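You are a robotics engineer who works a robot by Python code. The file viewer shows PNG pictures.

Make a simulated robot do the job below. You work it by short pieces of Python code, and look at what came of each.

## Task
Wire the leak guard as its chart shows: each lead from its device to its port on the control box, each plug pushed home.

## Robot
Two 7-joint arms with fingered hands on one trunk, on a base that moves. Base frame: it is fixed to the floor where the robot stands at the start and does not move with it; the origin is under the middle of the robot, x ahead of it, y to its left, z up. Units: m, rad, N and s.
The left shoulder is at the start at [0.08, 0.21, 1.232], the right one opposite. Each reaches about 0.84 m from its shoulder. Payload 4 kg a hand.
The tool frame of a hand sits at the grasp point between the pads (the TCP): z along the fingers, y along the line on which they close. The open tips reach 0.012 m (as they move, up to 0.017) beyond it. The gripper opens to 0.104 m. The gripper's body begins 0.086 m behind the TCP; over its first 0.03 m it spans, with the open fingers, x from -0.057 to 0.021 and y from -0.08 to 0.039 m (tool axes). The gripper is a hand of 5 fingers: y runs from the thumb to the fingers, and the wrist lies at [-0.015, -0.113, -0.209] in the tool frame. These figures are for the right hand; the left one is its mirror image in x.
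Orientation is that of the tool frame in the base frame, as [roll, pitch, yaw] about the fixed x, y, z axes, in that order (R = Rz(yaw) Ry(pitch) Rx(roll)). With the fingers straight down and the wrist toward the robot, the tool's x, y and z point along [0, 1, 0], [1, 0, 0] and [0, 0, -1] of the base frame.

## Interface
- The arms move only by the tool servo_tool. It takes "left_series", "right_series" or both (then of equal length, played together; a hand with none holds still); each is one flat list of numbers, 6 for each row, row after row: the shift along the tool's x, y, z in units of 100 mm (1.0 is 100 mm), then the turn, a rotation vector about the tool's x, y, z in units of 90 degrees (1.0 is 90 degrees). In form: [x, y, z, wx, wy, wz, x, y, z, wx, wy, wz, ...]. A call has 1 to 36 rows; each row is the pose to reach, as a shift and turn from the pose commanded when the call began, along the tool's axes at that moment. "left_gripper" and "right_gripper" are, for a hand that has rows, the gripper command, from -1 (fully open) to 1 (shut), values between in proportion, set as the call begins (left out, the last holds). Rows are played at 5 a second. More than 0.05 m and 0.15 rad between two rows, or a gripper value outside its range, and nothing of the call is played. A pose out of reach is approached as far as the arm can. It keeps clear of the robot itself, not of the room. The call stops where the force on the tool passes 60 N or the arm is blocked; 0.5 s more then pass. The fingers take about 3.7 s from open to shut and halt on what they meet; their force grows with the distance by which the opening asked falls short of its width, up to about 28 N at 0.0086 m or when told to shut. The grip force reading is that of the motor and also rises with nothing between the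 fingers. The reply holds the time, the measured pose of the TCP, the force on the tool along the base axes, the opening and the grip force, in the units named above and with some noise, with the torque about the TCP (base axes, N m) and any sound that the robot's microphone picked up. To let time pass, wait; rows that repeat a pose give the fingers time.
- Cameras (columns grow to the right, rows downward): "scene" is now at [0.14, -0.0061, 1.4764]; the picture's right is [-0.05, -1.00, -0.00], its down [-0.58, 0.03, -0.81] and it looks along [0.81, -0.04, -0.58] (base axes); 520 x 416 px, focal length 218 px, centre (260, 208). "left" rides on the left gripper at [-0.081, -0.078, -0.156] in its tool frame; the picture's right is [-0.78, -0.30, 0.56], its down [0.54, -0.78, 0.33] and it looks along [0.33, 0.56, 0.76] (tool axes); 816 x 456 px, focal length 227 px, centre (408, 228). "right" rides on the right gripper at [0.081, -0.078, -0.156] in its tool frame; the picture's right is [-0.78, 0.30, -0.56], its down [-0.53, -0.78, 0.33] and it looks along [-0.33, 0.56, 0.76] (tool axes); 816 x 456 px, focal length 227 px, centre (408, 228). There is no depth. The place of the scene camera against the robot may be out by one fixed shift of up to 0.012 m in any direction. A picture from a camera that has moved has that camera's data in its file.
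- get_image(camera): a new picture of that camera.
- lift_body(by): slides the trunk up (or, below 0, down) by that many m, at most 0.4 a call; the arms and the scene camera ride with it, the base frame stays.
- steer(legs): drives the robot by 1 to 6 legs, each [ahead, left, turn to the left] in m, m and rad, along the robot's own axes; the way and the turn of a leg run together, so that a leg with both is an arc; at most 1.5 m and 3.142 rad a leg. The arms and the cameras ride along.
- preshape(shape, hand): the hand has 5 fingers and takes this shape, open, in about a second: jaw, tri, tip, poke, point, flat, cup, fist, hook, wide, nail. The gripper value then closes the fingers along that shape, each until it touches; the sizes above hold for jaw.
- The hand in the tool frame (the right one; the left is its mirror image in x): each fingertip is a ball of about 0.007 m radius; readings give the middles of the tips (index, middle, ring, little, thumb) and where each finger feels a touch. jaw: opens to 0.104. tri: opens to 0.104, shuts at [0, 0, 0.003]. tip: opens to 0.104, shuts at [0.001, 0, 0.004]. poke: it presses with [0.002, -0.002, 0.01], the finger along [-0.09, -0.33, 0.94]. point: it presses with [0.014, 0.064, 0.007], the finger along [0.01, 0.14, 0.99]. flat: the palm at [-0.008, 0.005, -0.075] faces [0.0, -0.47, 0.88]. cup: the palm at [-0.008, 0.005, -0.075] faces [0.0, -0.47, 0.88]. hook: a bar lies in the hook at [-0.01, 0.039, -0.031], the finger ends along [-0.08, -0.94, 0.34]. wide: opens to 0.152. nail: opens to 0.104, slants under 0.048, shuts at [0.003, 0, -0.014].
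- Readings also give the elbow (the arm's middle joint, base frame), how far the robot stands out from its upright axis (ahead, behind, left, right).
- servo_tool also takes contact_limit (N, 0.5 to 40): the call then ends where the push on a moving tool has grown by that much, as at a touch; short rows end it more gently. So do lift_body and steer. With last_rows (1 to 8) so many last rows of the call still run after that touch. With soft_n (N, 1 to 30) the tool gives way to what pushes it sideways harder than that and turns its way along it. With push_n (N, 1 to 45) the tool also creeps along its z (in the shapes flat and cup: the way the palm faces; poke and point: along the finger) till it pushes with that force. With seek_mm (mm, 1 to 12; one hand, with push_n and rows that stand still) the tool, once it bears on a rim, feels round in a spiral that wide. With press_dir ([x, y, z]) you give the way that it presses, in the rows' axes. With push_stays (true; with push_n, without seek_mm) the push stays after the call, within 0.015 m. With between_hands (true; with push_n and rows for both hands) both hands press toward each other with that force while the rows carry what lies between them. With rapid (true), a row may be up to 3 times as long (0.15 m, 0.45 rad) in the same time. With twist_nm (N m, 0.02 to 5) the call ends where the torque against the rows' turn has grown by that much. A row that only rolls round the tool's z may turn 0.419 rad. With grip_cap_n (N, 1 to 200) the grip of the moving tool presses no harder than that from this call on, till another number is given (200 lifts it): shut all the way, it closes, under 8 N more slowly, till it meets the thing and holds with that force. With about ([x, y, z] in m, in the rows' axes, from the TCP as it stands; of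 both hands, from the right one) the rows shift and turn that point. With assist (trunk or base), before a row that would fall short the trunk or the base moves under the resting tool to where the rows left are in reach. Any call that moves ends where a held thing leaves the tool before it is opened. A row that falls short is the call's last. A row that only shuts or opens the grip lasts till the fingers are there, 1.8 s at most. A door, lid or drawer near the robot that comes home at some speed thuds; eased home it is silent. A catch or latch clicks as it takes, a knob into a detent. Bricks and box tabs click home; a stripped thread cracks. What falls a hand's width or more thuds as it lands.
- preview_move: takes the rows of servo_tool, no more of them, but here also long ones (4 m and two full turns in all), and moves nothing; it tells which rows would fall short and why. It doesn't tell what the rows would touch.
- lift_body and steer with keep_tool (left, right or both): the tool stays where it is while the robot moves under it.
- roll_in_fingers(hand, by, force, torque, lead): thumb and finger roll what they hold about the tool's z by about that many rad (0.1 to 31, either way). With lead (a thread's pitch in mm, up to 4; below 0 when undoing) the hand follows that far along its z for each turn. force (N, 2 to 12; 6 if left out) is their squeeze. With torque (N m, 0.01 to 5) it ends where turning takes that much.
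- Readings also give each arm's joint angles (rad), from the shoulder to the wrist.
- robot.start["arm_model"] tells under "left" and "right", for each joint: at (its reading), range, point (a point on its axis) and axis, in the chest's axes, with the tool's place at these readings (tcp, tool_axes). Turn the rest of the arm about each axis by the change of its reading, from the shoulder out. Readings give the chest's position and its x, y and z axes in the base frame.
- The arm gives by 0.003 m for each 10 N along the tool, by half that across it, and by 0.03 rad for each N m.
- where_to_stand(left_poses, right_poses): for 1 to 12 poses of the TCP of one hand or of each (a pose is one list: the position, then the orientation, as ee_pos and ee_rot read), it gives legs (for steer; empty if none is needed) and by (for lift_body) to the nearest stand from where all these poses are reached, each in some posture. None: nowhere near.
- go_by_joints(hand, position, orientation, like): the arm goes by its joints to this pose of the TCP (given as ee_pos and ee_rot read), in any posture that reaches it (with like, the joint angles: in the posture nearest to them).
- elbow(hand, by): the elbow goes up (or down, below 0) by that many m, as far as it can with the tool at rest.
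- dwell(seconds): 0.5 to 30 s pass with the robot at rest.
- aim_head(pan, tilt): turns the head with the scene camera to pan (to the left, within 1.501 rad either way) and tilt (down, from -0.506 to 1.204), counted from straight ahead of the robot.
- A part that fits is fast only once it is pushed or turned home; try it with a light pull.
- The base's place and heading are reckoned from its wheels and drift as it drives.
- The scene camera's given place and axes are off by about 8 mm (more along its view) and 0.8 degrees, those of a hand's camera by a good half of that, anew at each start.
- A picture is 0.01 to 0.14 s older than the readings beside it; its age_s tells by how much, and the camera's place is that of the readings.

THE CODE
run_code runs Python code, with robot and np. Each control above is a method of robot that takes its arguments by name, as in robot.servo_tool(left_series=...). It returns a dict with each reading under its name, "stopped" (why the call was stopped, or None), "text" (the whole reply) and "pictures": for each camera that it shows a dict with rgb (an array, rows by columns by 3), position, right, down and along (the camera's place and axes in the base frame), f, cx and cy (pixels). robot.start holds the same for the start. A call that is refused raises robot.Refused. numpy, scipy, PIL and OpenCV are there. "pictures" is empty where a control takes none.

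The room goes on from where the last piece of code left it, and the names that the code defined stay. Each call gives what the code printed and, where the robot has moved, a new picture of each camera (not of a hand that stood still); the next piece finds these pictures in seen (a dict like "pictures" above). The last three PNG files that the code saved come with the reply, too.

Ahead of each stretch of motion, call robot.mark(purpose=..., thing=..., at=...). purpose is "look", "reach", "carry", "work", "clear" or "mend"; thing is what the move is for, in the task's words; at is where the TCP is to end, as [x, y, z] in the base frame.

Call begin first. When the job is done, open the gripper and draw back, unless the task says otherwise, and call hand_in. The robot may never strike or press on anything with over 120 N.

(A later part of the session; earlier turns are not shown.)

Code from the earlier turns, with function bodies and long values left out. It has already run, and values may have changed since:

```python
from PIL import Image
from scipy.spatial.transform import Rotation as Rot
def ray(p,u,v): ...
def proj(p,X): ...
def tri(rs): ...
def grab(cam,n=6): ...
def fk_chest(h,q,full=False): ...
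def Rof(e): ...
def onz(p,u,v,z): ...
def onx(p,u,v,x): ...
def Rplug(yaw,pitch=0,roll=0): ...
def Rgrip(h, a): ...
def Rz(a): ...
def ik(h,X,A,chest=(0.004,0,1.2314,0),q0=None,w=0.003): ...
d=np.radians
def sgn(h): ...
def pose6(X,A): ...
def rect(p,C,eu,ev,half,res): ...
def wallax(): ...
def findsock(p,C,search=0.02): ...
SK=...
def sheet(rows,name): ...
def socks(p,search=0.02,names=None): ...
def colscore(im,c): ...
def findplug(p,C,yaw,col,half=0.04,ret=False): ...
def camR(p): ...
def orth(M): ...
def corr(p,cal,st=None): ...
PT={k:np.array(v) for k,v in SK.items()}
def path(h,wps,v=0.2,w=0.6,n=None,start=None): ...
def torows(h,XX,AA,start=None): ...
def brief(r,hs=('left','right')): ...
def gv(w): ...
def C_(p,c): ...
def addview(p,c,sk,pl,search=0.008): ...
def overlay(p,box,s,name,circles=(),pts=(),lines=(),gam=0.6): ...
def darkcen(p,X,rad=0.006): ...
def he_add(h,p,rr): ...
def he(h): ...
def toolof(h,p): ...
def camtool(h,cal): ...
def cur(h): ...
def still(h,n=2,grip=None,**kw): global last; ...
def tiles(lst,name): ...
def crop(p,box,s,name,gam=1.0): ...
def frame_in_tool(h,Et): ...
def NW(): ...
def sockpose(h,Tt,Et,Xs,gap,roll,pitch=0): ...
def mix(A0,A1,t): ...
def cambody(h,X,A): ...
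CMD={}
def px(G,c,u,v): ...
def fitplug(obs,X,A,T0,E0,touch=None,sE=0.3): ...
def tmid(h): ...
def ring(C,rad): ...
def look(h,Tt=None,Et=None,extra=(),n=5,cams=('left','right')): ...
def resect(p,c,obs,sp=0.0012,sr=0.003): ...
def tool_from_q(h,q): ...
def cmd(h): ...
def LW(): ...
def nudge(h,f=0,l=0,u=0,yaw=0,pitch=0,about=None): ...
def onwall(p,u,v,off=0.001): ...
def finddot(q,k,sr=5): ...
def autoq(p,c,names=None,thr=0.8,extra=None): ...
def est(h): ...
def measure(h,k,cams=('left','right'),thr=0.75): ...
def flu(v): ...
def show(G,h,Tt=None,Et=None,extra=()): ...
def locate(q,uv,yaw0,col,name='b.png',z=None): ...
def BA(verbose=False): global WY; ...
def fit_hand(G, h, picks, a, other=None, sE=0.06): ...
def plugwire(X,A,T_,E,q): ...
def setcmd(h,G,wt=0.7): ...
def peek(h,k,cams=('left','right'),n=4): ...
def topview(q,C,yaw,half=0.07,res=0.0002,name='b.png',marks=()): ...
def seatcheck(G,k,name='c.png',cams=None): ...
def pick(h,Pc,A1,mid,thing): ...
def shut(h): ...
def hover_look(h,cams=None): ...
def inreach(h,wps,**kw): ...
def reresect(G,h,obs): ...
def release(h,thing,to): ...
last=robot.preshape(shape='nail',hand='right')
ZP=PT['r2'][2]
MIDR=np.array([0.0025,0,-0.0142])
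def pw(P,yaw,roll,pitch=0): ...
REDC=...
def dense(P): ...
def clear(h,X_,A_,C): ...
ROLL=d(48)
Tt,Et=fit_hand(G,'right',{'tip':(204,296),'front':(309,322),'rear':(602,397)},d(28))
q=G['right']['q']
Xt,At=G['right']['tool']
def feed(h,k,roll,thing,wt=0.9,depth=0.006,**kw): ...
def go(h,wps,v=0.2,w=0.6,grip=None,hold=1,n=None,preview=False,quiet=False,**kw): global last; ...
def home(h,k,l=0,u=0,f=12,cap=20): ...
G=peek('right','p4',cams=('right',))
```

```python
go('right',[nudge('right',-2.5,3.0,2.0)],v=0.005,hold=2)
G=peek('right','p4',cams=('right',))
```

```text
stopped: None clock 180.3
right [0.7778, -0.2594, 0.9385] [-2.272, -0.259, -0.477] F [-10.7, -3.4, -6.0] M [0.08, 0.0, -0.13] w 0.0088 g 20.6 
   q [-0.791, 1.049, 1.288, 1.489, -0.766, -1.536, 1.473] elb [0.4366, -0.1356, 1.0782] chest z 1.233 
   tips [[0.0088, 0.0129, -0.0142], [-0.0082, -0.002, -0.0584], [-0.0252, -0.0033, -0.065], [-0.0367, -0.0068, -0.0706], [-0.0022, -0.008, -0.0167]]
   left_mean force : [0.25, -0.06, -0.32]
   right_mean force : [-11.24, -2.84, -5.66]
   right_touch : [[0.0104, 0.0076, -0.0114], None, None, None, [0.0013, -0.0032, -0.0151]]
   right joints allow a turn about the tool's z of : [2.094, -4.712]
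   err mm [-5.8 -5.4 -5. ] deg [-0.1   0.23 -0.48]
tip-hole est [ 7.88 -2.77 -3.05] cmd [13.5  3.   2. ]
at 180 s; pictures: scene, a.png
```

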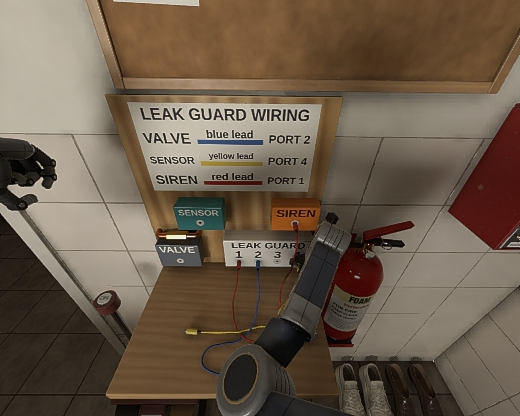

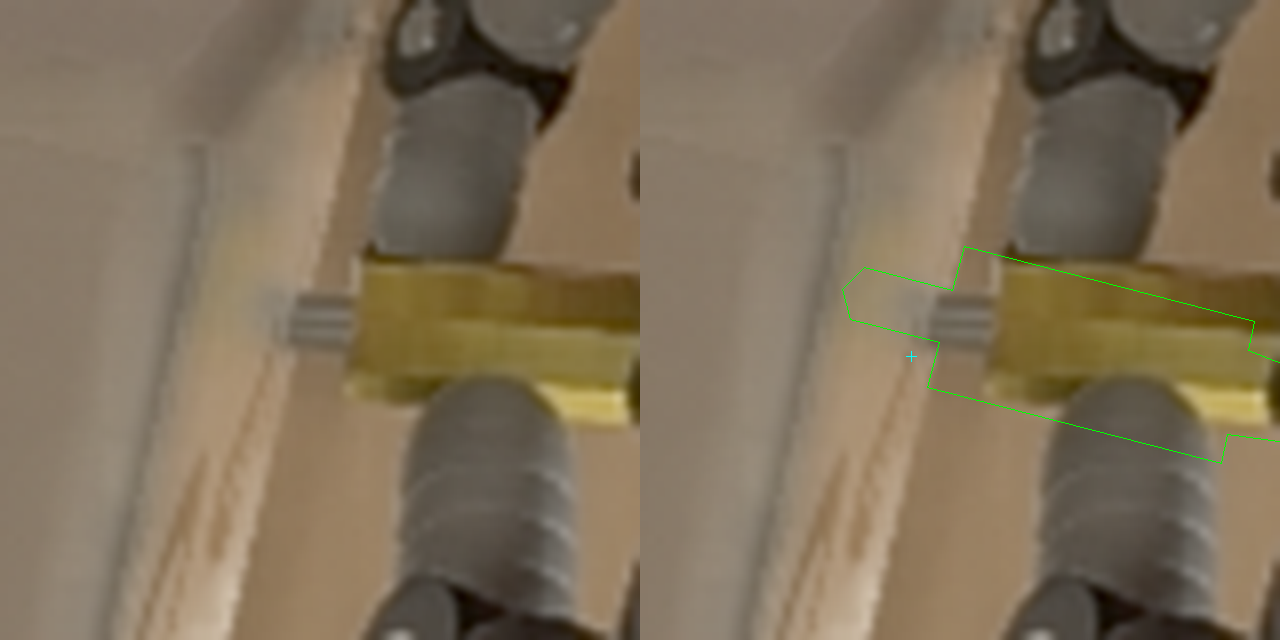

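```python
go('right',[nudge('right',-7.5,-2.7,-2.0)],v=0.008,hold=0,quiet=True); print(last['right_force'])
still('right',3,grip=1.0,grip_cap_n=7)
G=peek('right','p4',cams=('right',))
```

```text
err mm [-0.9 -2.  -2.8] deg [ 0.08 -0.13 -0.09]
[0.7, -1.0, -2.1]
stopped: None clock 183.3
right [0.7752, -0.2583, 0.9391] [-2.266, -0.266, -0.468] F [0.2, 0.7, 0.9] M [-0.02, -0.03, 0.03] w 0.0098 g 7.3 
   q [-0.808, 1.049, 1.307, 1.515, -0.764, -1.531, 1.449] elb [0.4312, -0.1329, 1.0819] chest z 1.2328 
   tips [[0.0035, 0.0127, -0.0122], [-0.0082, -0.002, -0.0584], [-0.0243, -0.0044, -0.0661], [-0.0367, -0.0068, -0.0706], [0.0014, -0.0105, -0.0156]]
   left_mean force : [0.14, -0.1, 0.14]
   right_mean force : [1.87, 0.5, 0.18]
   right_touch : [[0.0026, 0.0081, -0.0136], None, None, None, [0.0016, -0.004, -0.015]]
   right joints allow a turn about the tool's z of : [2.094, -4.712]
tip-hole est [ 4.6  -1.24 -1.8 ] cmd [6.  0.3 0. ]
at 184 s; pictures: scene, right, a.png
```

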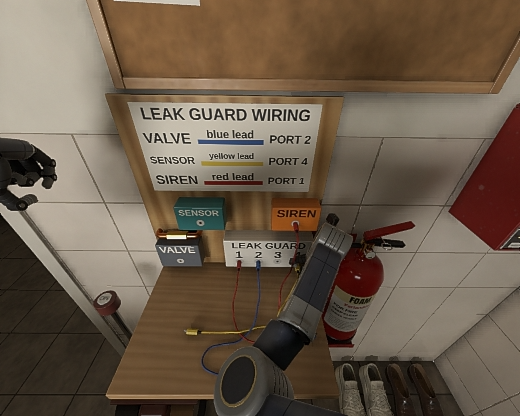

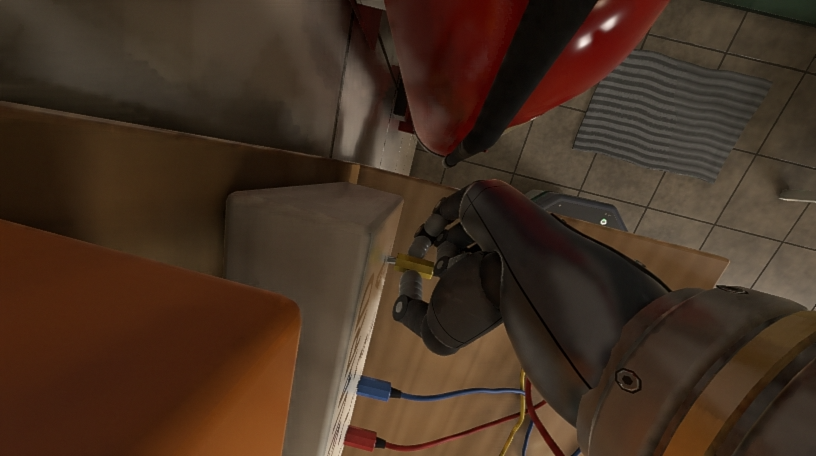

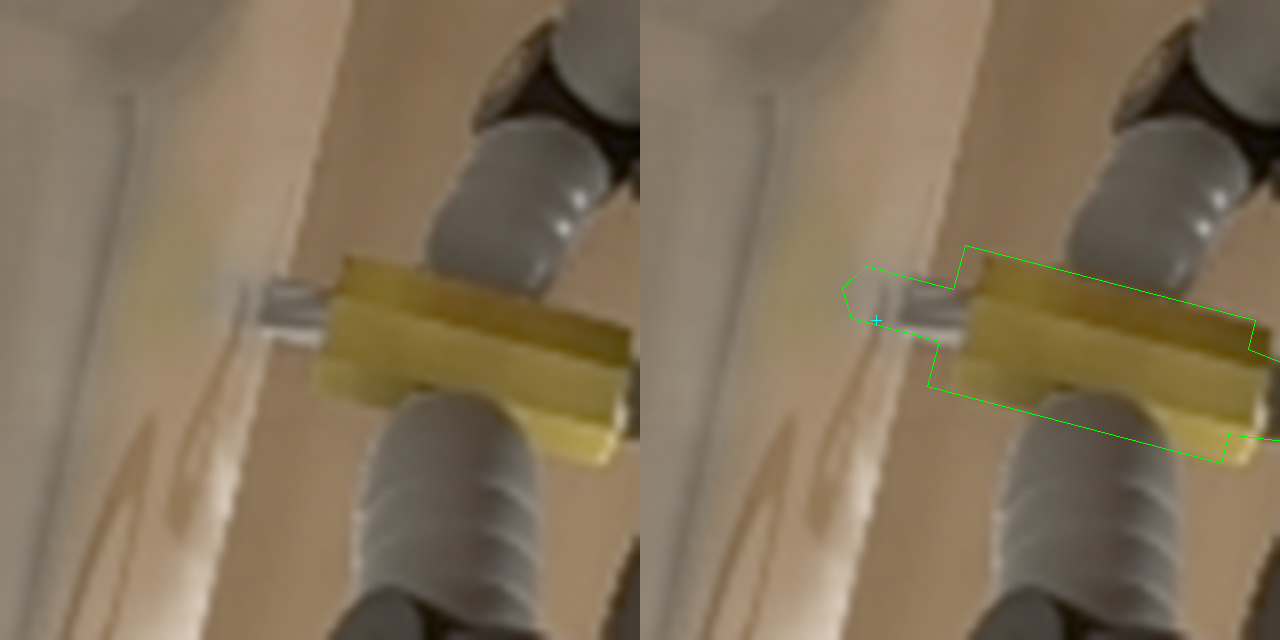

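```python
go('right',[nudge('right',4.5,0.3,0)],v=0.007,hold=0,quiet=True); print(last['right_force'],last['right_fingertips'][0],last['right_fingertips'][4])
go('right',[nudge('right',3.5,0.2,0)],v=0.007,hold=2,grip=1.0,grip_cap_n=12)
G=peek('right','p4',cams=('right',))
```

```text
err mm [-2.9 -1.3 -2.4] deg [-0.15 -0.19 -0.1 ]
[-5.9, 1.0, 0.5] [0.0035, 0.0127, -0.0122] [0.0, -0.0112, -0.0158]
stopped: None clock 186.4
right [0.7799, -0.258, 0.9388] [-2.269, -0.263, -0.469] F [-8.4, 0.6, 0.2] M [0.01, -0.08, -0.1] w 0.0104 g 11.7 
   q [-0.791, 1.058, 1.3, 1.485, -0.771, -1.524, 1.461] elb [0.4386, -0.1304, 1.083] chest z 1.2337 
   tips [[0.0034, 0.0125, -0.0147], [-0.0082, -0.002, -0.0584], [-0.0243, -0.0044, -0.0661], [-0.0367, -0.0068, -0.0706], [-0.0005, -0.0098, -0.0158]]
   left_mean force : [0.11, 0.24, 0.22]
   right_mean force : [-9.38, 1.41, -0.41]
   right_touch : [[0.003, 0.0101, -0.0142], None, None, None, [0.0015, -0.0053, -0.0146]]
   right joints allow a turn about the tool's z of : [2.094, -4.712]
   err mm [-4.3 -1.2 -2. ] deg [-0.04 -0.04 -0.08]
tip-hole est [ 9.76 -0.62 -2.  ] cmd [14.   0.8  0. ]
at 186 s; pictures: scene, right, a.png
```

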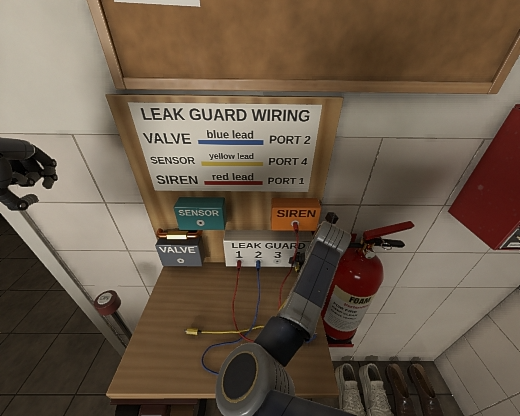

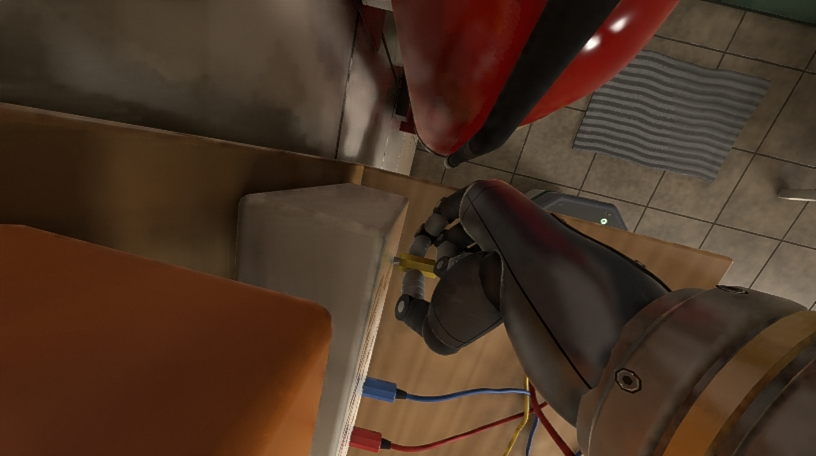

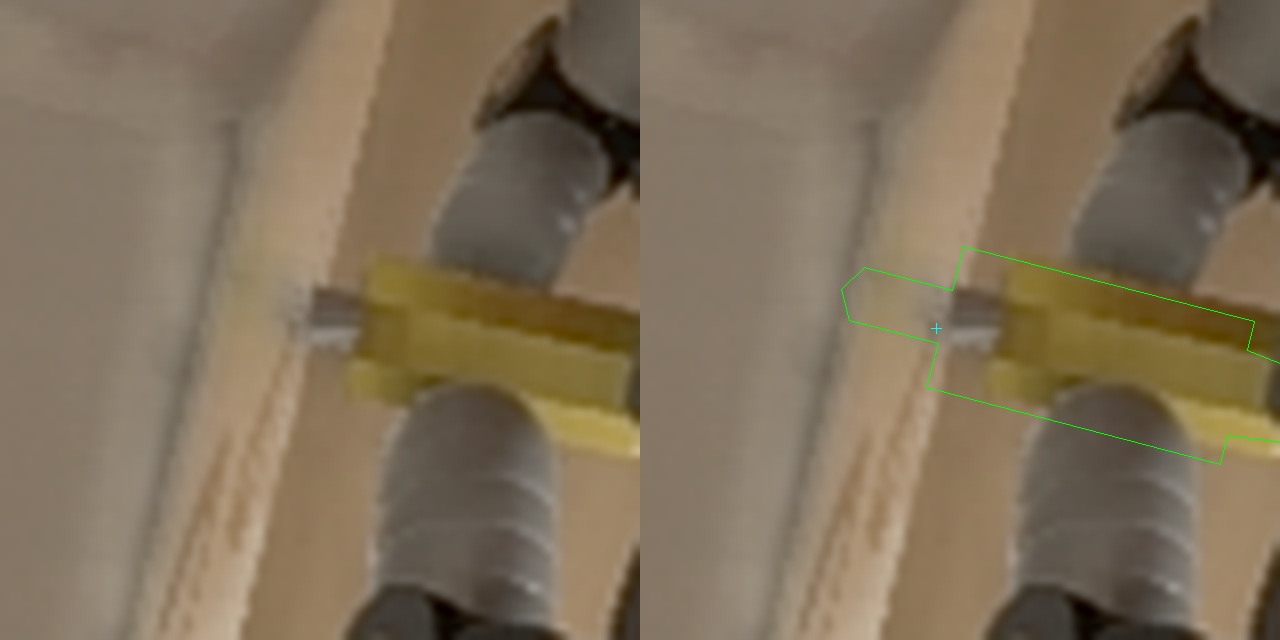

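```python
go('right',[nudge('right',5.5,0.6,0.2)],v=0.007,hold=2,grip=1.0,grip_cap_n=13.5)
G=peek('right','p4',cams=('right',))
```

```text
stopped: None clock 188.1
right [0.7845, -0.2584, 0.9395] [-2.268, -0.262, -0.471] F [-9.3, 0.1, -0.1] M [-0.03, -0.08, -0.12] w 0.0104 g 13.2 
   q [-0.775, 1.065, 1.293, 1.461, -0.777, -1.517, 1.468] elb [0.4454, -0.1313, 1.0839] chest z 1.2337 
   tips [[0.0034, 0.0125, -0.0147], [-0.0082, -0.002, -0.0584], [-0.0243, -0.0044, -0.0661], [-0.0367, -0.0068, -0.0706], [-0.0006, -0.0085, -0.017]]
   left_mean force : [-0.05, 0.17, 0.06]
   right_mean force : [-9.55, 0.63, -0.02]
   right_touch : [[0.0031, 0.009, -0.014], None, None, None, [0.0, -0.0036, -0.0171]]
   right joints allow a turn about the tool's z of : [2.094, -4.712]
   heard : snap
   err mm [-5.1 -3.2 -1.7] deg [-0.03 -0.03 -0.2 ]
tip-hole est [14.53 -2.06 -1.45] cmd [19.5  1.4  0.2]
at 188 s; pictures: scene, right, a.png
```

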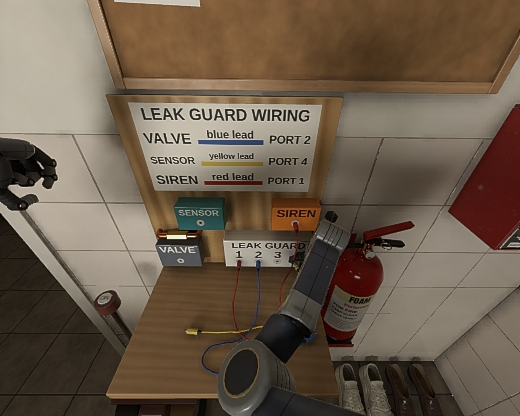

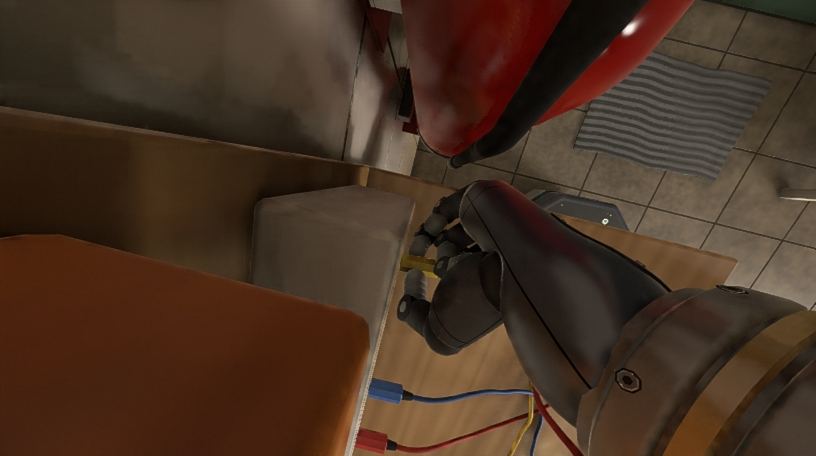

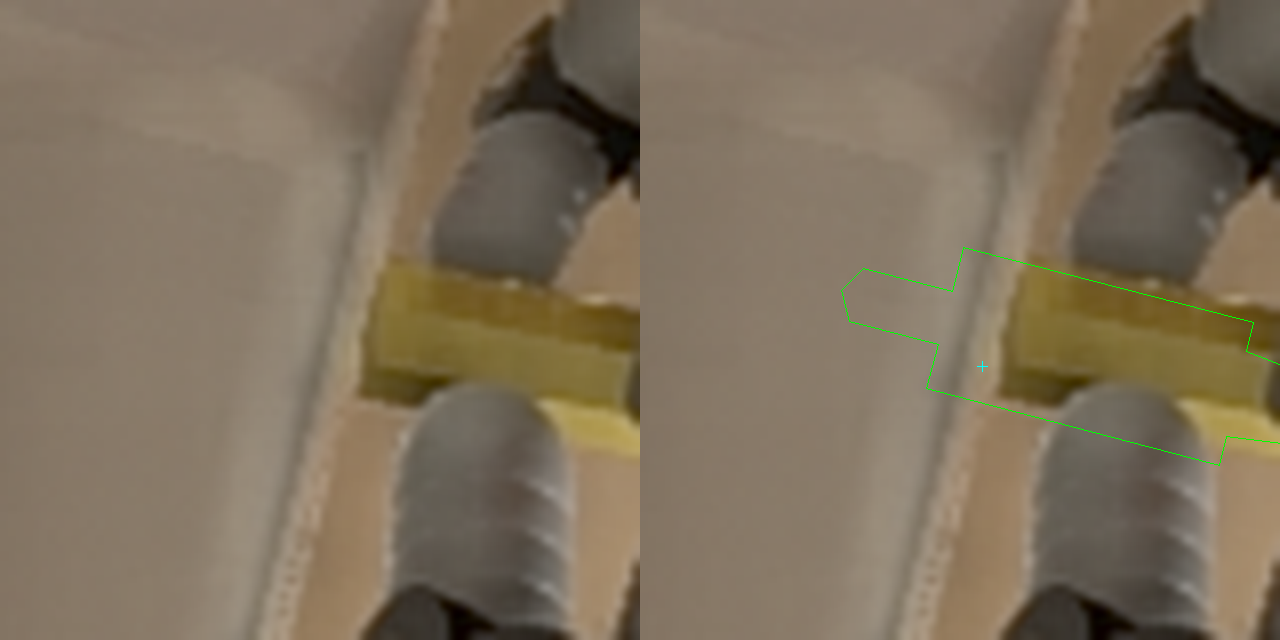

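```python
def colscore(im,c):
    R_,G_,B_=[im[...,i] for i in range(3)]; s=R_+G_+B_+20
    if c=='r': return (R_-G_)/s-0.24
    if c=='b': return (B_-R_)/s+0.0
    return (2*G_-R_-B_)/s-0.06
gl=grab('left',4); ql=autoq(gl,'left',['valve','sensor','p3'],0.86)
Pc,yw=locate(ql,[0.62,0.035,ZP],88,'y',name='c.png')
go('right',[nudge('right',-8.5,-0.5,0)],v=0.012,hold=2)
assert last['right_mean force'][0]>0.8
TILT=d(27); A1=Rplug(yw)@Rgrip('right',TILT); Xh=Pc-A1@MIDR+[0,0,0.035]-Rplug(yw)[:,0]*0.014
X,A=cmd('right')
wps=[(X+[-0.055,-0.004,0.012],A),pw([0.635,-0.275,1.02],2,33),pw([0.565,-0.17,1.07],35,12),pw([0.585,-0.04,1.02],72,2),(Xh,A1)]
XX,AA=path('right',wps,0.15,0.55,start=cmd('right')); print([clear('right',X_,A_,dense(REDC))[0] for X_,A_ in zip(XX,AA)])
assert inreach('right',wps,v=0.15,w=0.55)
release('right',"yellow lead's plug in port 4",wps[0][0]); USED={'p1','p2','siren','p4'}
robot.mark(purpose="reach",thing="yellow lead's second plug",at=(Pc-A1@MIDR).tolist())
go('right',wps,v=0.14,w=0.55,hold=2)
G=hover_look('right',['right','scene'])
topview(G['right']['q'],Pc,yw); tiles([(G['scene'],(130,185,390,400),4)],'a.png')
```

```text
valve [0.4 0.4] 0.91;   sensor [0.8 0.6] 0.96;   p3 [0.6 0.9] 0.96;
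resect left [ 0.4  0.4  0.6 -1.  -0.8  0.9] [ 0.   0.1 -0.1 -0.   0.  -0. ]
plug [0.6163 0.0281 0.8886] 83.5
stopped: None clock 189.8
right [0.781, -0.2582, 0.9392] [-2.265, -0.268, -0.468] F [4.6, -0.8, 0.7] M [-0.04, 0.04, 0.08] w 0.0096 g 13.7 
   q [-0.792, 1.056, 1.297, 1.491, -0.766, -1.524, 1.457] elb [0.4389, -0.1322, 1.0823] chest z 1.2334 
   tips [[0.0036, 0.0138, -0.0133], [-0.0082, -0.002, -0.0584], [-0.0243, -0.0044, -0.0661], [-0.0367, -0.0068, -0.0706], [0.001, -0.0108, -0.0155]]
   left_mean force : [-0.06, 0.0, 0.31]
   right_mean force : [4.09, -0.35, 0.98]
   right_touch : [[0.0032, 0.0095, -0.0139], None, None, None, [0.0012, -0.0047, -0.0146]]
   right joints allow a turn about the tool's z of : [2.094, -4.712]
   err mm [ 0.5 -1.8 -1.6] deg [-0.02 -0.41  0.  ]
[np.float64(0.026), np.float64(0.038), np.float64(0.038), np.float64(0.035), np.float64(0.033), np.float64(0.036), np.float64(0.048), np.float64(0.059), np.float64(0.058), np.float64(0.062), np.float64(0.071), np.float64(0.08), np.float64(0.089), np.float64(0.089), np.float64(0.087), np.float64(0.088), np.float64(0.093), np.float64(0.092), np.float64(0.087), np.float64(0.083), np.float64(0.078), np.float64(0.078), np.float64(0.075), np.float64(0.073)]
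   err mm [-1.9 -2.7 -0.8] deg [-0.04 -0.16 -0.01]
0.025 [None, [-0.0065, 0.0035, -0.0233], None, None, None] [-3.3, -0.5, 2.4]
stopped: None clock 198.0
right [0.615, 0.0164, 0.9062] [3.137, -0.467, 1.455] F [0.2, -0.6, 0.1] M [0.01, 0.0, -0.01] w 0.025 g 0.0 
   q [-1.482, 0.396, 0.792, 1.707, -0.445, -1.206, 0.883] elb [0.2663, -0.2278, 0.9505] chest z 1.2331 
   tips [[0.0025, 0.0199, -0.0141], [-0.0096, -0.0041, -0.047], [-0.0251, -0.0071, -0.0549], [-0.0354, -0.0076, -0.0621], [0.0021, -0.02, -0.0143]]
   left_mean force : [-0.2, -0.24, -0.1]
   right_mean force : [-0.05, 0.49, -0.13]
   right joints allow a turn about the tool's z of : [2.793, -4.014]
   err mm [-0.5 -2.1 -3.2] deg [-0.29 -0.21 -0.22]
   valve [ 1.  -0.2] 0.99;   p3 [ 1.8 -0.5] 0.98;
resect right [-0.1  0.6 -0.4  1.7  0.6  0.7] [-0. -0. -0.  0.]
   valve [ 0.  -0.1] 0.81;   sensor [0.1 0.1] 0.94;   p3 [ 0.  -0.1] 0.92;
resect scene [-0.1  0.1  0.2  0.1  0.3 -0. ] [ 0.1  0.1 -0.1 -0.2  0.   0.1]
true-cmd [-0.0011 -0.0012 -0.0032]
at 198 s; pictures: scene, right, c.png, b.png, a.png
```

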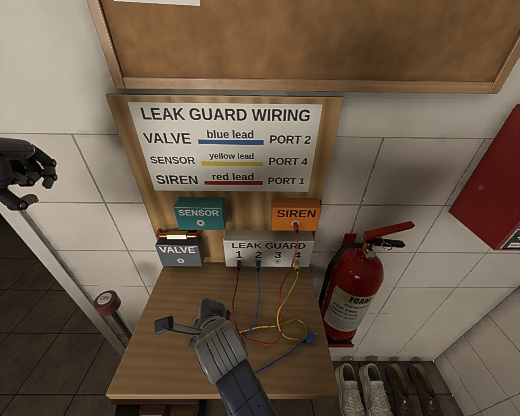

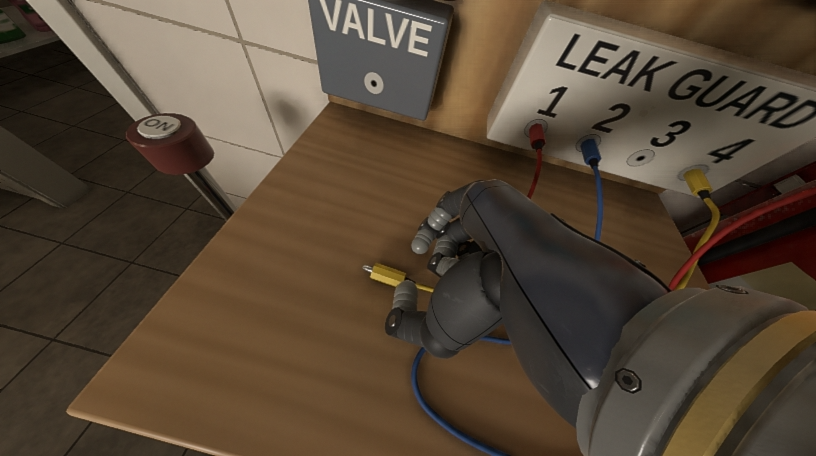

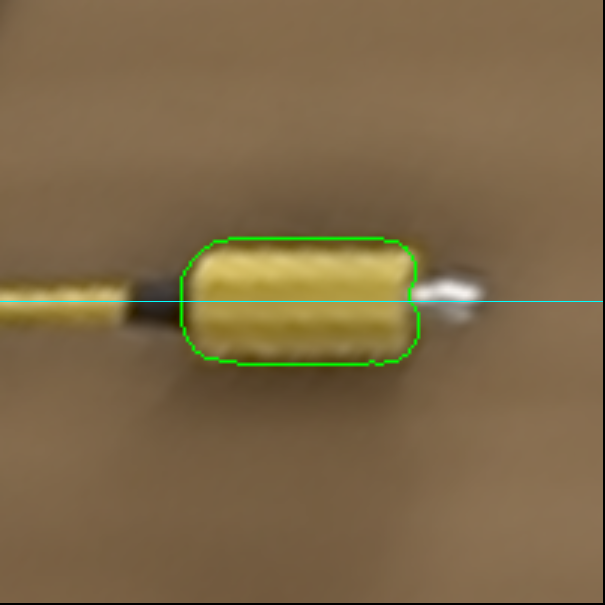

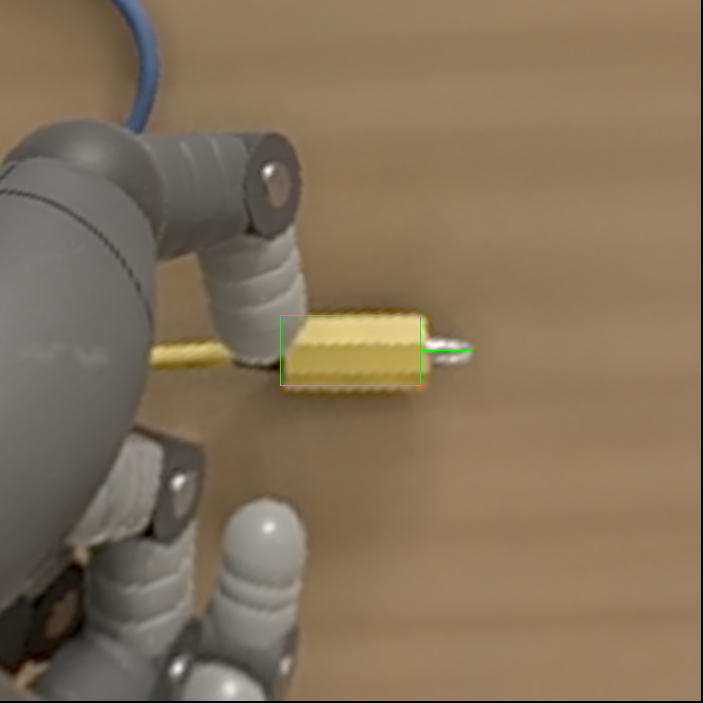

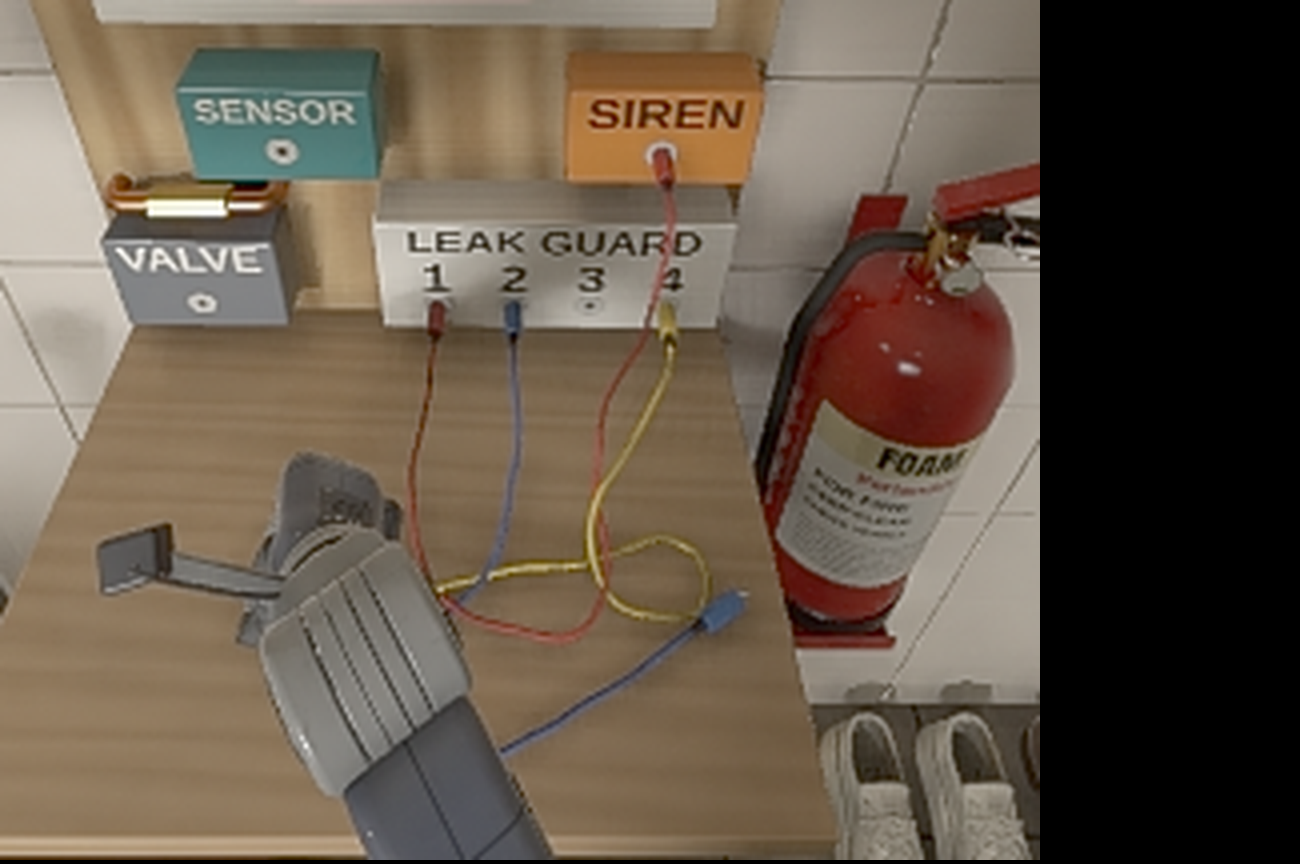

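```python
print(Pc,yw,np.degrees(TILT), USED)
```

```text
[0.6163 0.0281 0.8886] 1.4565994121162484 27.0 {'siren', 'p4', 'p1', 'p2'}
at 198 s; pictures: none, as the robot has not moved
```

```python
h='right'
setcmd(h,G,0.9)
ax=Rplug(yw)[:,0]
z=pick(h,Pc-0.0002*ax,A1,MIDR,"yellow lead's second plug")
print(z-ZP)
assert z<ZP+0.0012
shut(h)
print(last['right_touch'])
robot.mark(purpose="carry",thing="yellow lead's second plug to the sensor",at=[0.765,0.01,1.095])
X,A=cmd(h)
go(h,[(X+[0,0,0.015],A)],v=0.03,hold=2,grip=1.0,grip_cap_n=13)
G=look(h,cams=(h,))
```

```text
err mm [-0.1 -0.4  0. ] deg [ 0.06 -0.07  0.16]
stopped: None clock 200.8
right [0.6178, 0.0321, 0.8744] [3.139, -0.475, 1.461] F [0.3, -0.1, 2.7] M [-0.02, 0.05, 0.02] w 0.0248 g 0.1 
   q [-1.484, 0.377, 0.785, 1.6, -0.452, -1.098, 0.946] elb [0.2646, -0.2316, 0.9469] chest z 1.2332 
   tips [[0.0025, 0.0199, -0.0141], [-0.0096, -0.0041, -0.047], [-0.0249, -0.007, -0.057], [-0.0354, -0.0076, -0.0621], [0.0017, -0.0199, -0.0159]]
   left_mean force : [0.13, -0.12, -0.13]
   right_mean force : [0.02, -0.26, 0.78]
   right_touch : [None, [-0.0098, 0.0017, -0.0234], None, None, [-0.0017, -0.0224, -0.0081]]
   right joints allow a turn about the tool's z of : [2.793, -3.84]
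mid at [0.617  0.0277 0.8875]
-0.0010882693556139023
stopped: None clock 202.9
right [0.6175, 0.0318, 0.8735] [3.139, -0.475, 1.459] F [-1.4, -1.0, 4.2] M [-0.03, -0.03, -0.02] w 0.0089 g 6.3 
   q [-1.484, 0.377, 0.785, 1.597, -0.452, -1.094, 0.946] elb [0.2646, -0.2316, 0.9469] chest z 1.2332 
   tips [[0.0043, 0.0103, -0.0138], [-0.0088, -0.0023, -0.056], [-0.0239, -0.0067, -0.064], [-0.0351, -0.0073, -0.0683], [0.0035, -0.0134, -0.0158]]
   left_mean force : [0.03, -0.18, 0.01]
   right_mean force : [-0.23, -0.23, 2.81]
   right_touch : [[0.002, 0.0071, -0.0122], None, None, None, [0.0019, -0.0091, -0.0145]]
   right joints allow a turn about the tool's z of : [2.793, -3.84]
[[0.002, 0.0071, -0.0122], None, None, None, [0.0019, -0.0091, -0.0145]]
stopped: None clock 204.4
right [0.6165, 0.0311, 0.887] [3.141, -0.475, 1.46] F [-0.4, 0.0, -0.3] M [-0.01, 0.0, 0.01] w 0.0074 g 5.1 
   q [-1.477, 0.398, 0.777, 1.627, -0.456, -1.138, 0.925] elb [0.2647, -0.2249, 0.9503] chest z 1.2331 
   tips [[0.0037, 0.0101, -0.0136], [-0.0082, -0.0015, -0.0575], [-0.0252, -0.0041, -0.0667], [-0.0371, -0.0045, -0.0713], [0.0024, -0.0136, -0.0157]]
   left_mean force : [0.01, 0.05, 0.33]
   right_mean force : [-0.18, -0.31, -0.06]
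   right_touch : [[0.0046, 0.0059, -0.0127], None, None, None, [0.0018, -0.0086, -0.0143]]
   right joints allow a turn about the tool's z of : [2.793, -3.84]
   err mm [-0.3 -0.7  0.3] deg [ 0.15 -0.09  0.13]
at 204 s; pictures: scene, right, a.png
```

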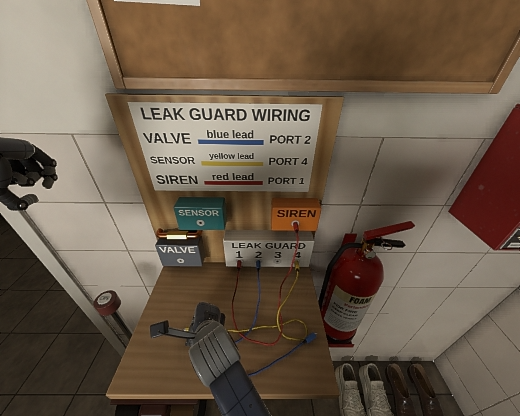

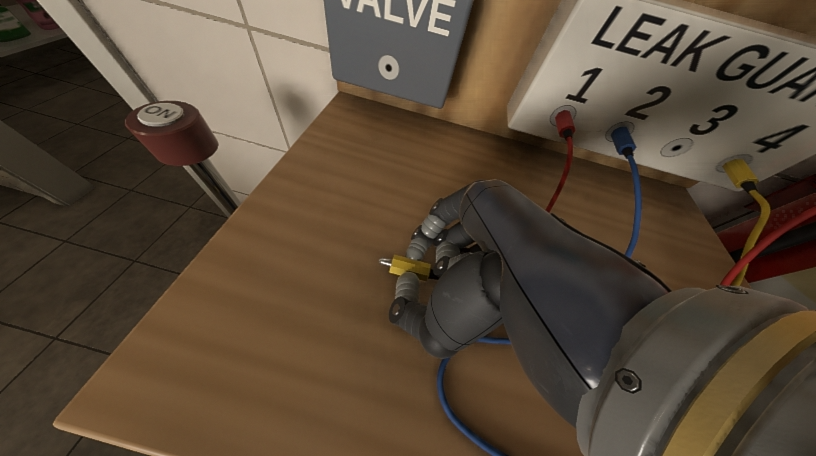

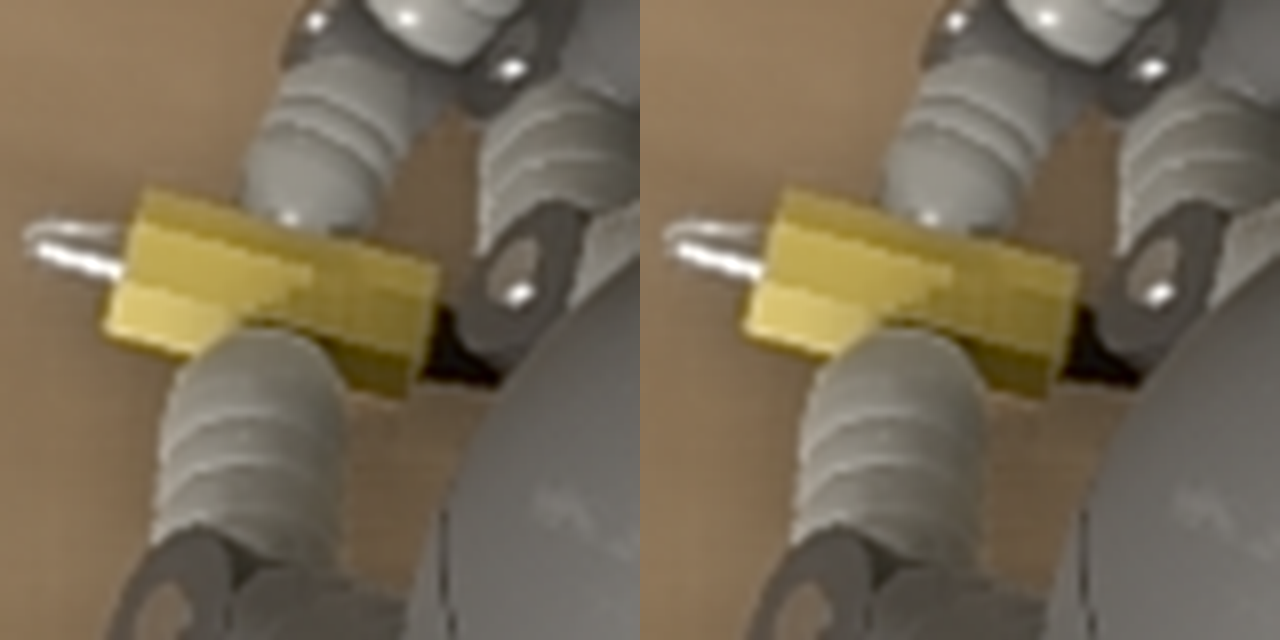

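```python
Tt,Et=fit_hand(G,h,{'tip':(25,237),'front':(126,261),'rear':(424,333)},d(25))
ROLL=d(30)
Xp,Ap=sockpose(h,Tt,Et,PT['sensor'],0.014,ROLL)
Ft=frame_in_tool(h,Et); gp=Tt-Et*0.024
X,A=cmd(h)
print(X+A@gp, Rot.from_matrix(A@Ft).as_euler('ZYX',degrees=True), Xp, Xp+Ap@gp)
wps=[pw((0.622,0.022,0.95),70,5),pw((0.66,0.012,1.04),30,20),pw((0.725,0.012,1.098),3,29),(Xp,Ap)]
print(inreach(h,wps,v=0.09,w=0.4))
XX,AA=path(h,wps,0.09,0.4,start=cmd(h)); print(len(XX))
for X_,A_ in list(zip(XX,AA))[::2]:
    cb=cambody(h,X_,A_); print(X_.round(3),clear(h,X_,A_,dense(REDC)),'cam',cb.min(0).round(3),cb.max(0).round(3),'wrist',(X_+A_@[-0.015,-0.113,-0.209]).round(3))
Xe,Ae=sockpose(h,Tt,Et,PT['sensor'],-0.012,ROLL); cb=cambody(h,Xe,Ae); print(cb.round(3))
```

```text
T [ 0.0246 -0.0026 -0.0029] E [ 0.8923 -0.1165  0.4361] yaw,pitch in hand [ 6.7 -1. ] scale 0.003 grip to tip 0.0238 shift [0. 0. 0.] res [-0.3 -0.6  0.8 -0.1 -0.3  0.   0.4 -0.3  0.1  1.4 -0.6  0.   0.   0. ]
[0.617  0.0287 0.9005] [90.1491 -0.9461 -0.111 ] [0.766  0.018  1.0924] [0.7627 0.0116 1.1042]
True
25
[0.617 0.031 0.891] (np.float64(0.073), 4) cam [0.513 0.027 1.054] [0.557 0.061 1.099] wrist [ 0.491 -0.06   1.071]
[0.618 0.029 0.909] (np.float64(0.08), 4) cam [0.524 0.035 1.075] [0.565 0.068 1.119] wrist [ 0.488 -0.046  1.093]
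[0.621 0.026 0.93 ] (np.float64(0.091), 2) cam [0.538 0.042 1.099] [0.579 0.076 1.143] wrist [ 0.488 -0.029  1.119]
[0.625 0.024 0.95 ] (np.float64(0.097), 2) cam [0.554 0.044 1.122] [0.598 0.082 1.166] wrist [ 0.493 -0.014  1.145]
[0.631 0.021 0.97 ] (np.float64(0.103), 2) cam [0.575 0.041 1.145] [0.619 0.083 1.188] wrist [ 0.504 -0.002  1.17 ]
[0.639 0.019 0.989] (np.float64(0.112), 2) cam [0.597 0.035 1.168] [0.642 0.079 1.209] wrist [0.519 0.007 1.194]
[0.648 0.018 1.008] (np.float64(0.121), 2) cam [0.62  0.026 1.189] [0.664 0.072 1.229] wrist [0.535 0.013 1.217]
[0.659 0.017 1.025] (np.float64(0.131), 2) cam [0.641 0.016 1.208] [0.683 0.061 1.247] wrist [0.551 0.019 1.237]
[0.672 0.018 1.043] (np.float64(0.143), 2) cam [0.661 0.006 1.227] [0.702 0.05  1.265] wrist [0.569 0.023 1.258]
[0.689 0.018 1.062] (np.float64(0.158), 2) cam [ 0.684 -0.005  1.248] [0.723 0.037 1.284] wrist [0.592 0.028 1.279]
[0.715 0.018 1.081] (np.float64(0.171), 1) cam [ 0.712 -0.014  1.266] [0.748 0.025 1.301] wrist [0.622 0.033 1.3  ]
[0.749 0.018 1.091] (np.float64(0.182), 1) cam [ 0.745 -0.019  1.276] [0.78  0.017 1.31 ] wrist [0.657 0.037 1.31 ]
[0.766 0.018 1.092] (np.float64(0.187), 1) cam [ 0.762 -0.021  1.278] [0.796 0.014 1.311] wrist [0.675 0.039 1.312]
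[[ 0.822 -0.014  1.31 ]
 [ 0.821 -0.016  1.279]
 [ 0.816  0.013  1.309]
 [ 0.815  0.011  1.278]
 [ 0.795 -0.02   1.311]
 [ 0.794 -0.022  1.281]
 [ 0.789  0.008  1.31 ]
 [ 0.788  0.006  1.279]]
at 204 s; pictures: scene
```

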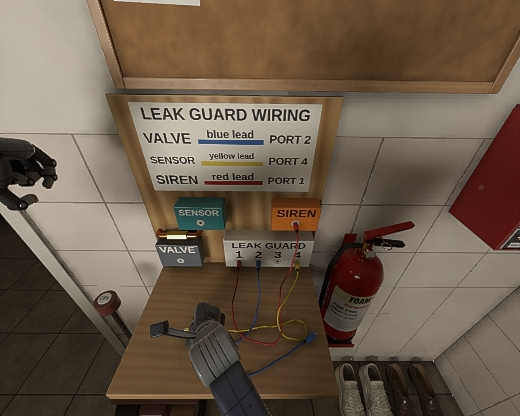

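```python
robot.mark(purpose="carry",thing="yellow lead's second plug to the sensor",at=Xp.tolist())
go(h,wps,v=0.09,w=0.4,hold=2,grip=1.0,grip_cap_n=20)
G=measure(h,'sensor',('right','left'))
```

```text
stopped: None clock 210.3
right [0.767, 0.018, 1.0936] [-2.59, -0.339, -0.371] F [-0.2, 1.0, 0.5] M [0.0, -0.01, -0.01] w 0.0075 g 9.2 
   q [-0.988, 1.473, 0.792, 0.695, -1.19, -1.778, 2.339] elb [0.4199, -0.0732, 1.1912] chest z 1.2342 
   tips [[0.0037, 0.0101, -0.0136], [-0.0082, -0.0015, -0.0575], [-0.0252, -0.0041, -0.0667], [-0.0366, -0.0042, -0.07], [0.0033, -0.013, -0.0155]]
   left_mean force : [-0.02, -0.35, 0.34]
   right_mean force : [0.1, 0.1, -0.25]
   right_touch : [[0.0039, 0.0057, -0.0139], None, None, None, [0.003, -0.0076, -0.013]]
   right joints allow a turn about the tool's z of : [0.698, -5.585]
   err mm [ 0.7 -0.6  0.9] deg [-0.22 -0.25  0.07]
   valve [-0.8 -3.1] 0.43;   sensor [ 1.8 -3.5] 0.74;   p3 [-2.1 -5. ] 0.37;
   valve [-0.4 -0.4] 0.92;   sensor [-0.6 -0.5] 0.56;   p3 [-0.9  0. ] 0.96;
resect left [-0.4  0.   0.1 -0.7  1.   0.3] [-0.   0.1  0.  -0. ]
true-cmd [ 0.4 -1.2  0.6] true-est [-0.3 -0.6 -0.3]
tip-hole (f,l,u) [-13.63  -1.14   0.73]
at 210 s; pictures: scene, right, a.png
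```

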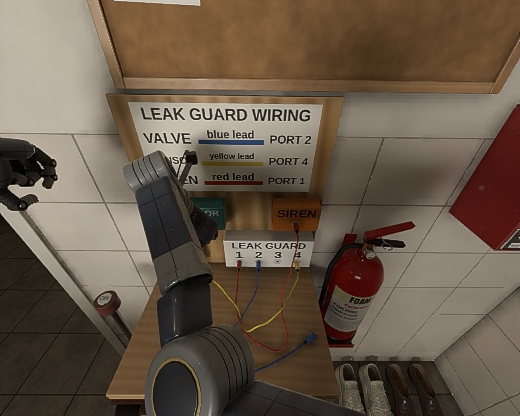

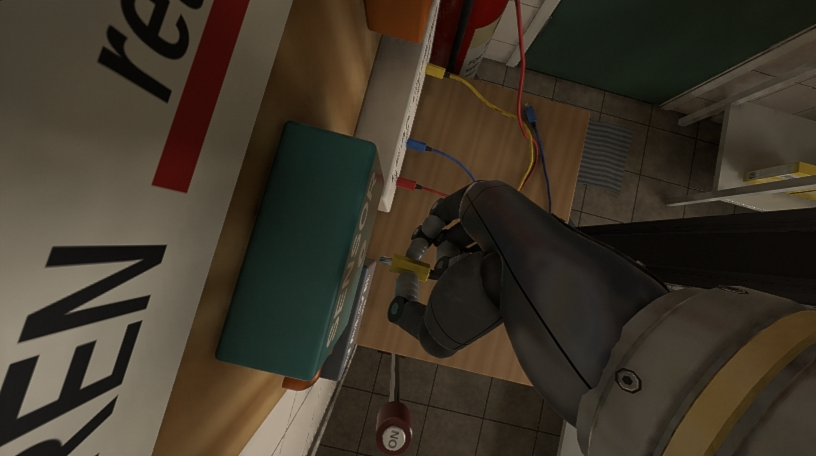

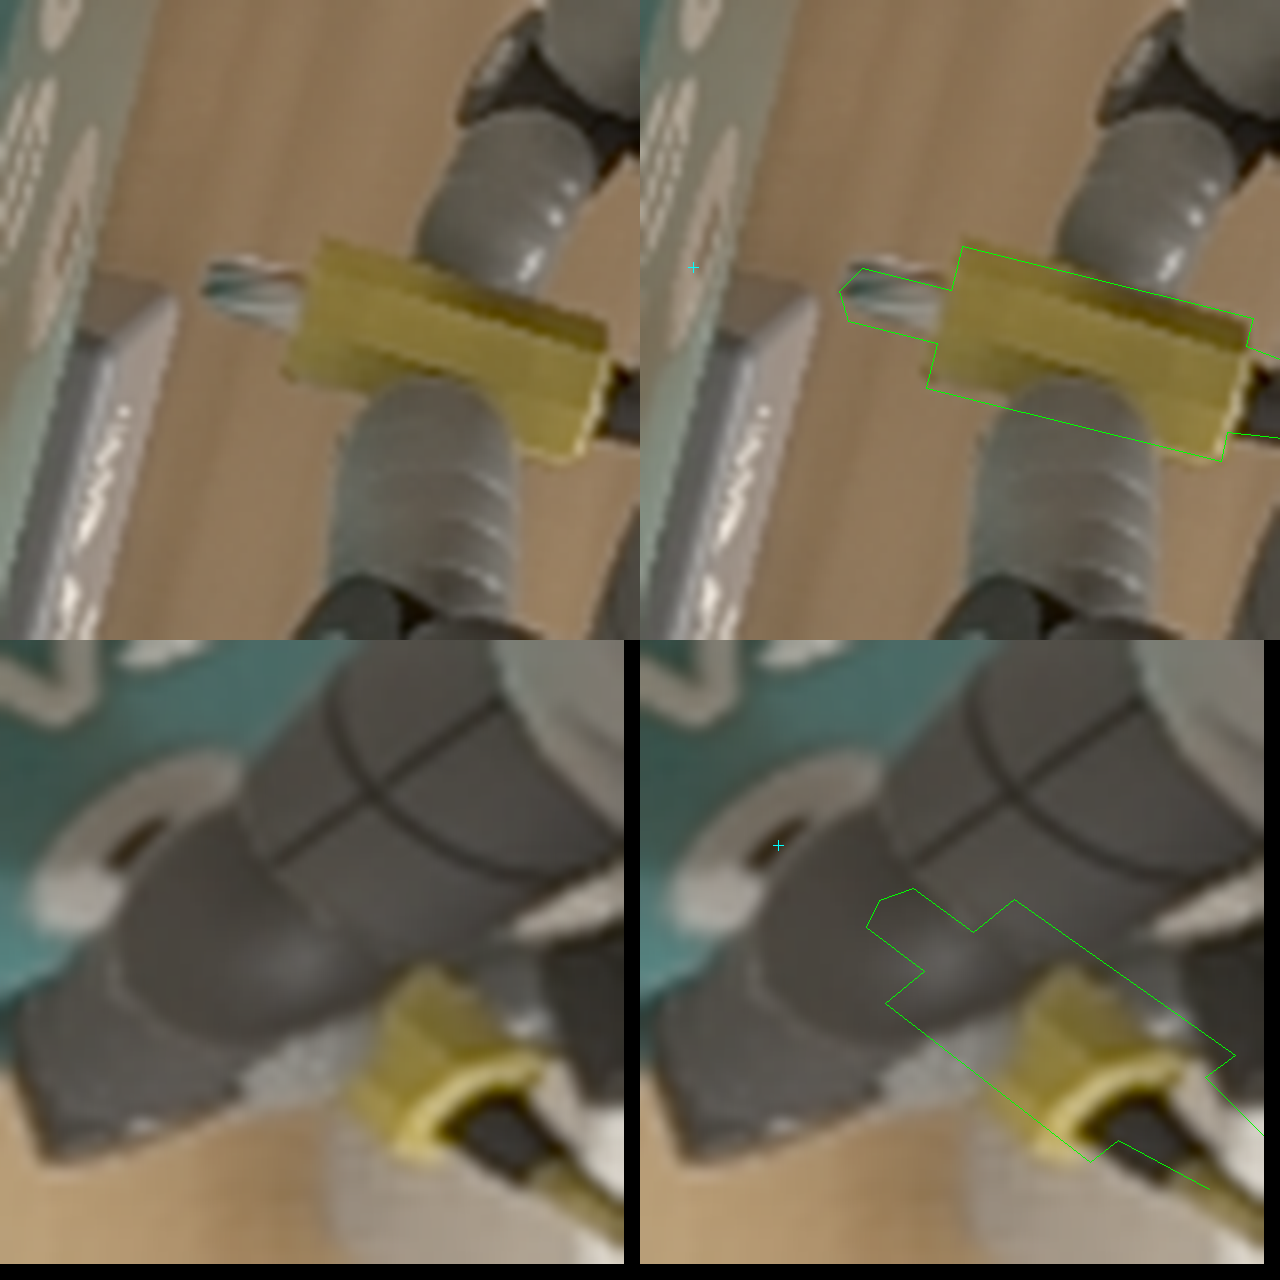

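```python
print(G['left']['box'],G['right']['box'])
reresect(G,h,{'sensor':px(G,h,68,238)})
Tt,Et=fit_hand(G,h,{'tip':(201,283),'front':(304,307),'rear':(595,393)},d(25),{'left':{'rear':(475,1116)}},0.15)
Xt,At=G[h]['tool']; print('tip-hole',flu(Xt+At@Tt-PT['sensor']), 'dir',flu(At@Et)/1000)
show(G,h,Tt,Et,[PT['sensor']])
q=G[h]['q']
overlay(q,(330,40,570,300),4,'b.png',pts=[PT[k] for k in SK],lines=[ring(PT[k]-NW()*a,r_) for k in ('p1','p2','p4') for a,r_ in ((0,0.0067),(0.028,0.0067))])
Image.fromarray(G['left']['rgb']).save('c.png')
```

```text
(array([585, 133]), 12) (array([354, 224]), 8)
resect right [ 0.6  2.5  0.2  1.9 -0.6  0.2] [-0.   0.1]
true-cmd [1.1 1.6 0.9]
T [ 0.0249 -0.0016 -0.0031] E [ 0.8927 -0.072   0.4449] yaw,pitch in hand [ 4.1 -1.5] scale -0.004 grip to tip 0.0238 shift [ 0.0001  0.0002 -0.    ] res [-0.  -0.8  0.1  0.6 -0.1 -0.   0.2  0.   0.2 -0.2 -0.1  0.8 -0.4  0.2  0.2 -0. ]
tip-hole [-12.92   0.66   0.72] dir [ 0.9991 -0.0345 -0.0232]
at 210 s; pictures: a.png, b.png, c.png
```

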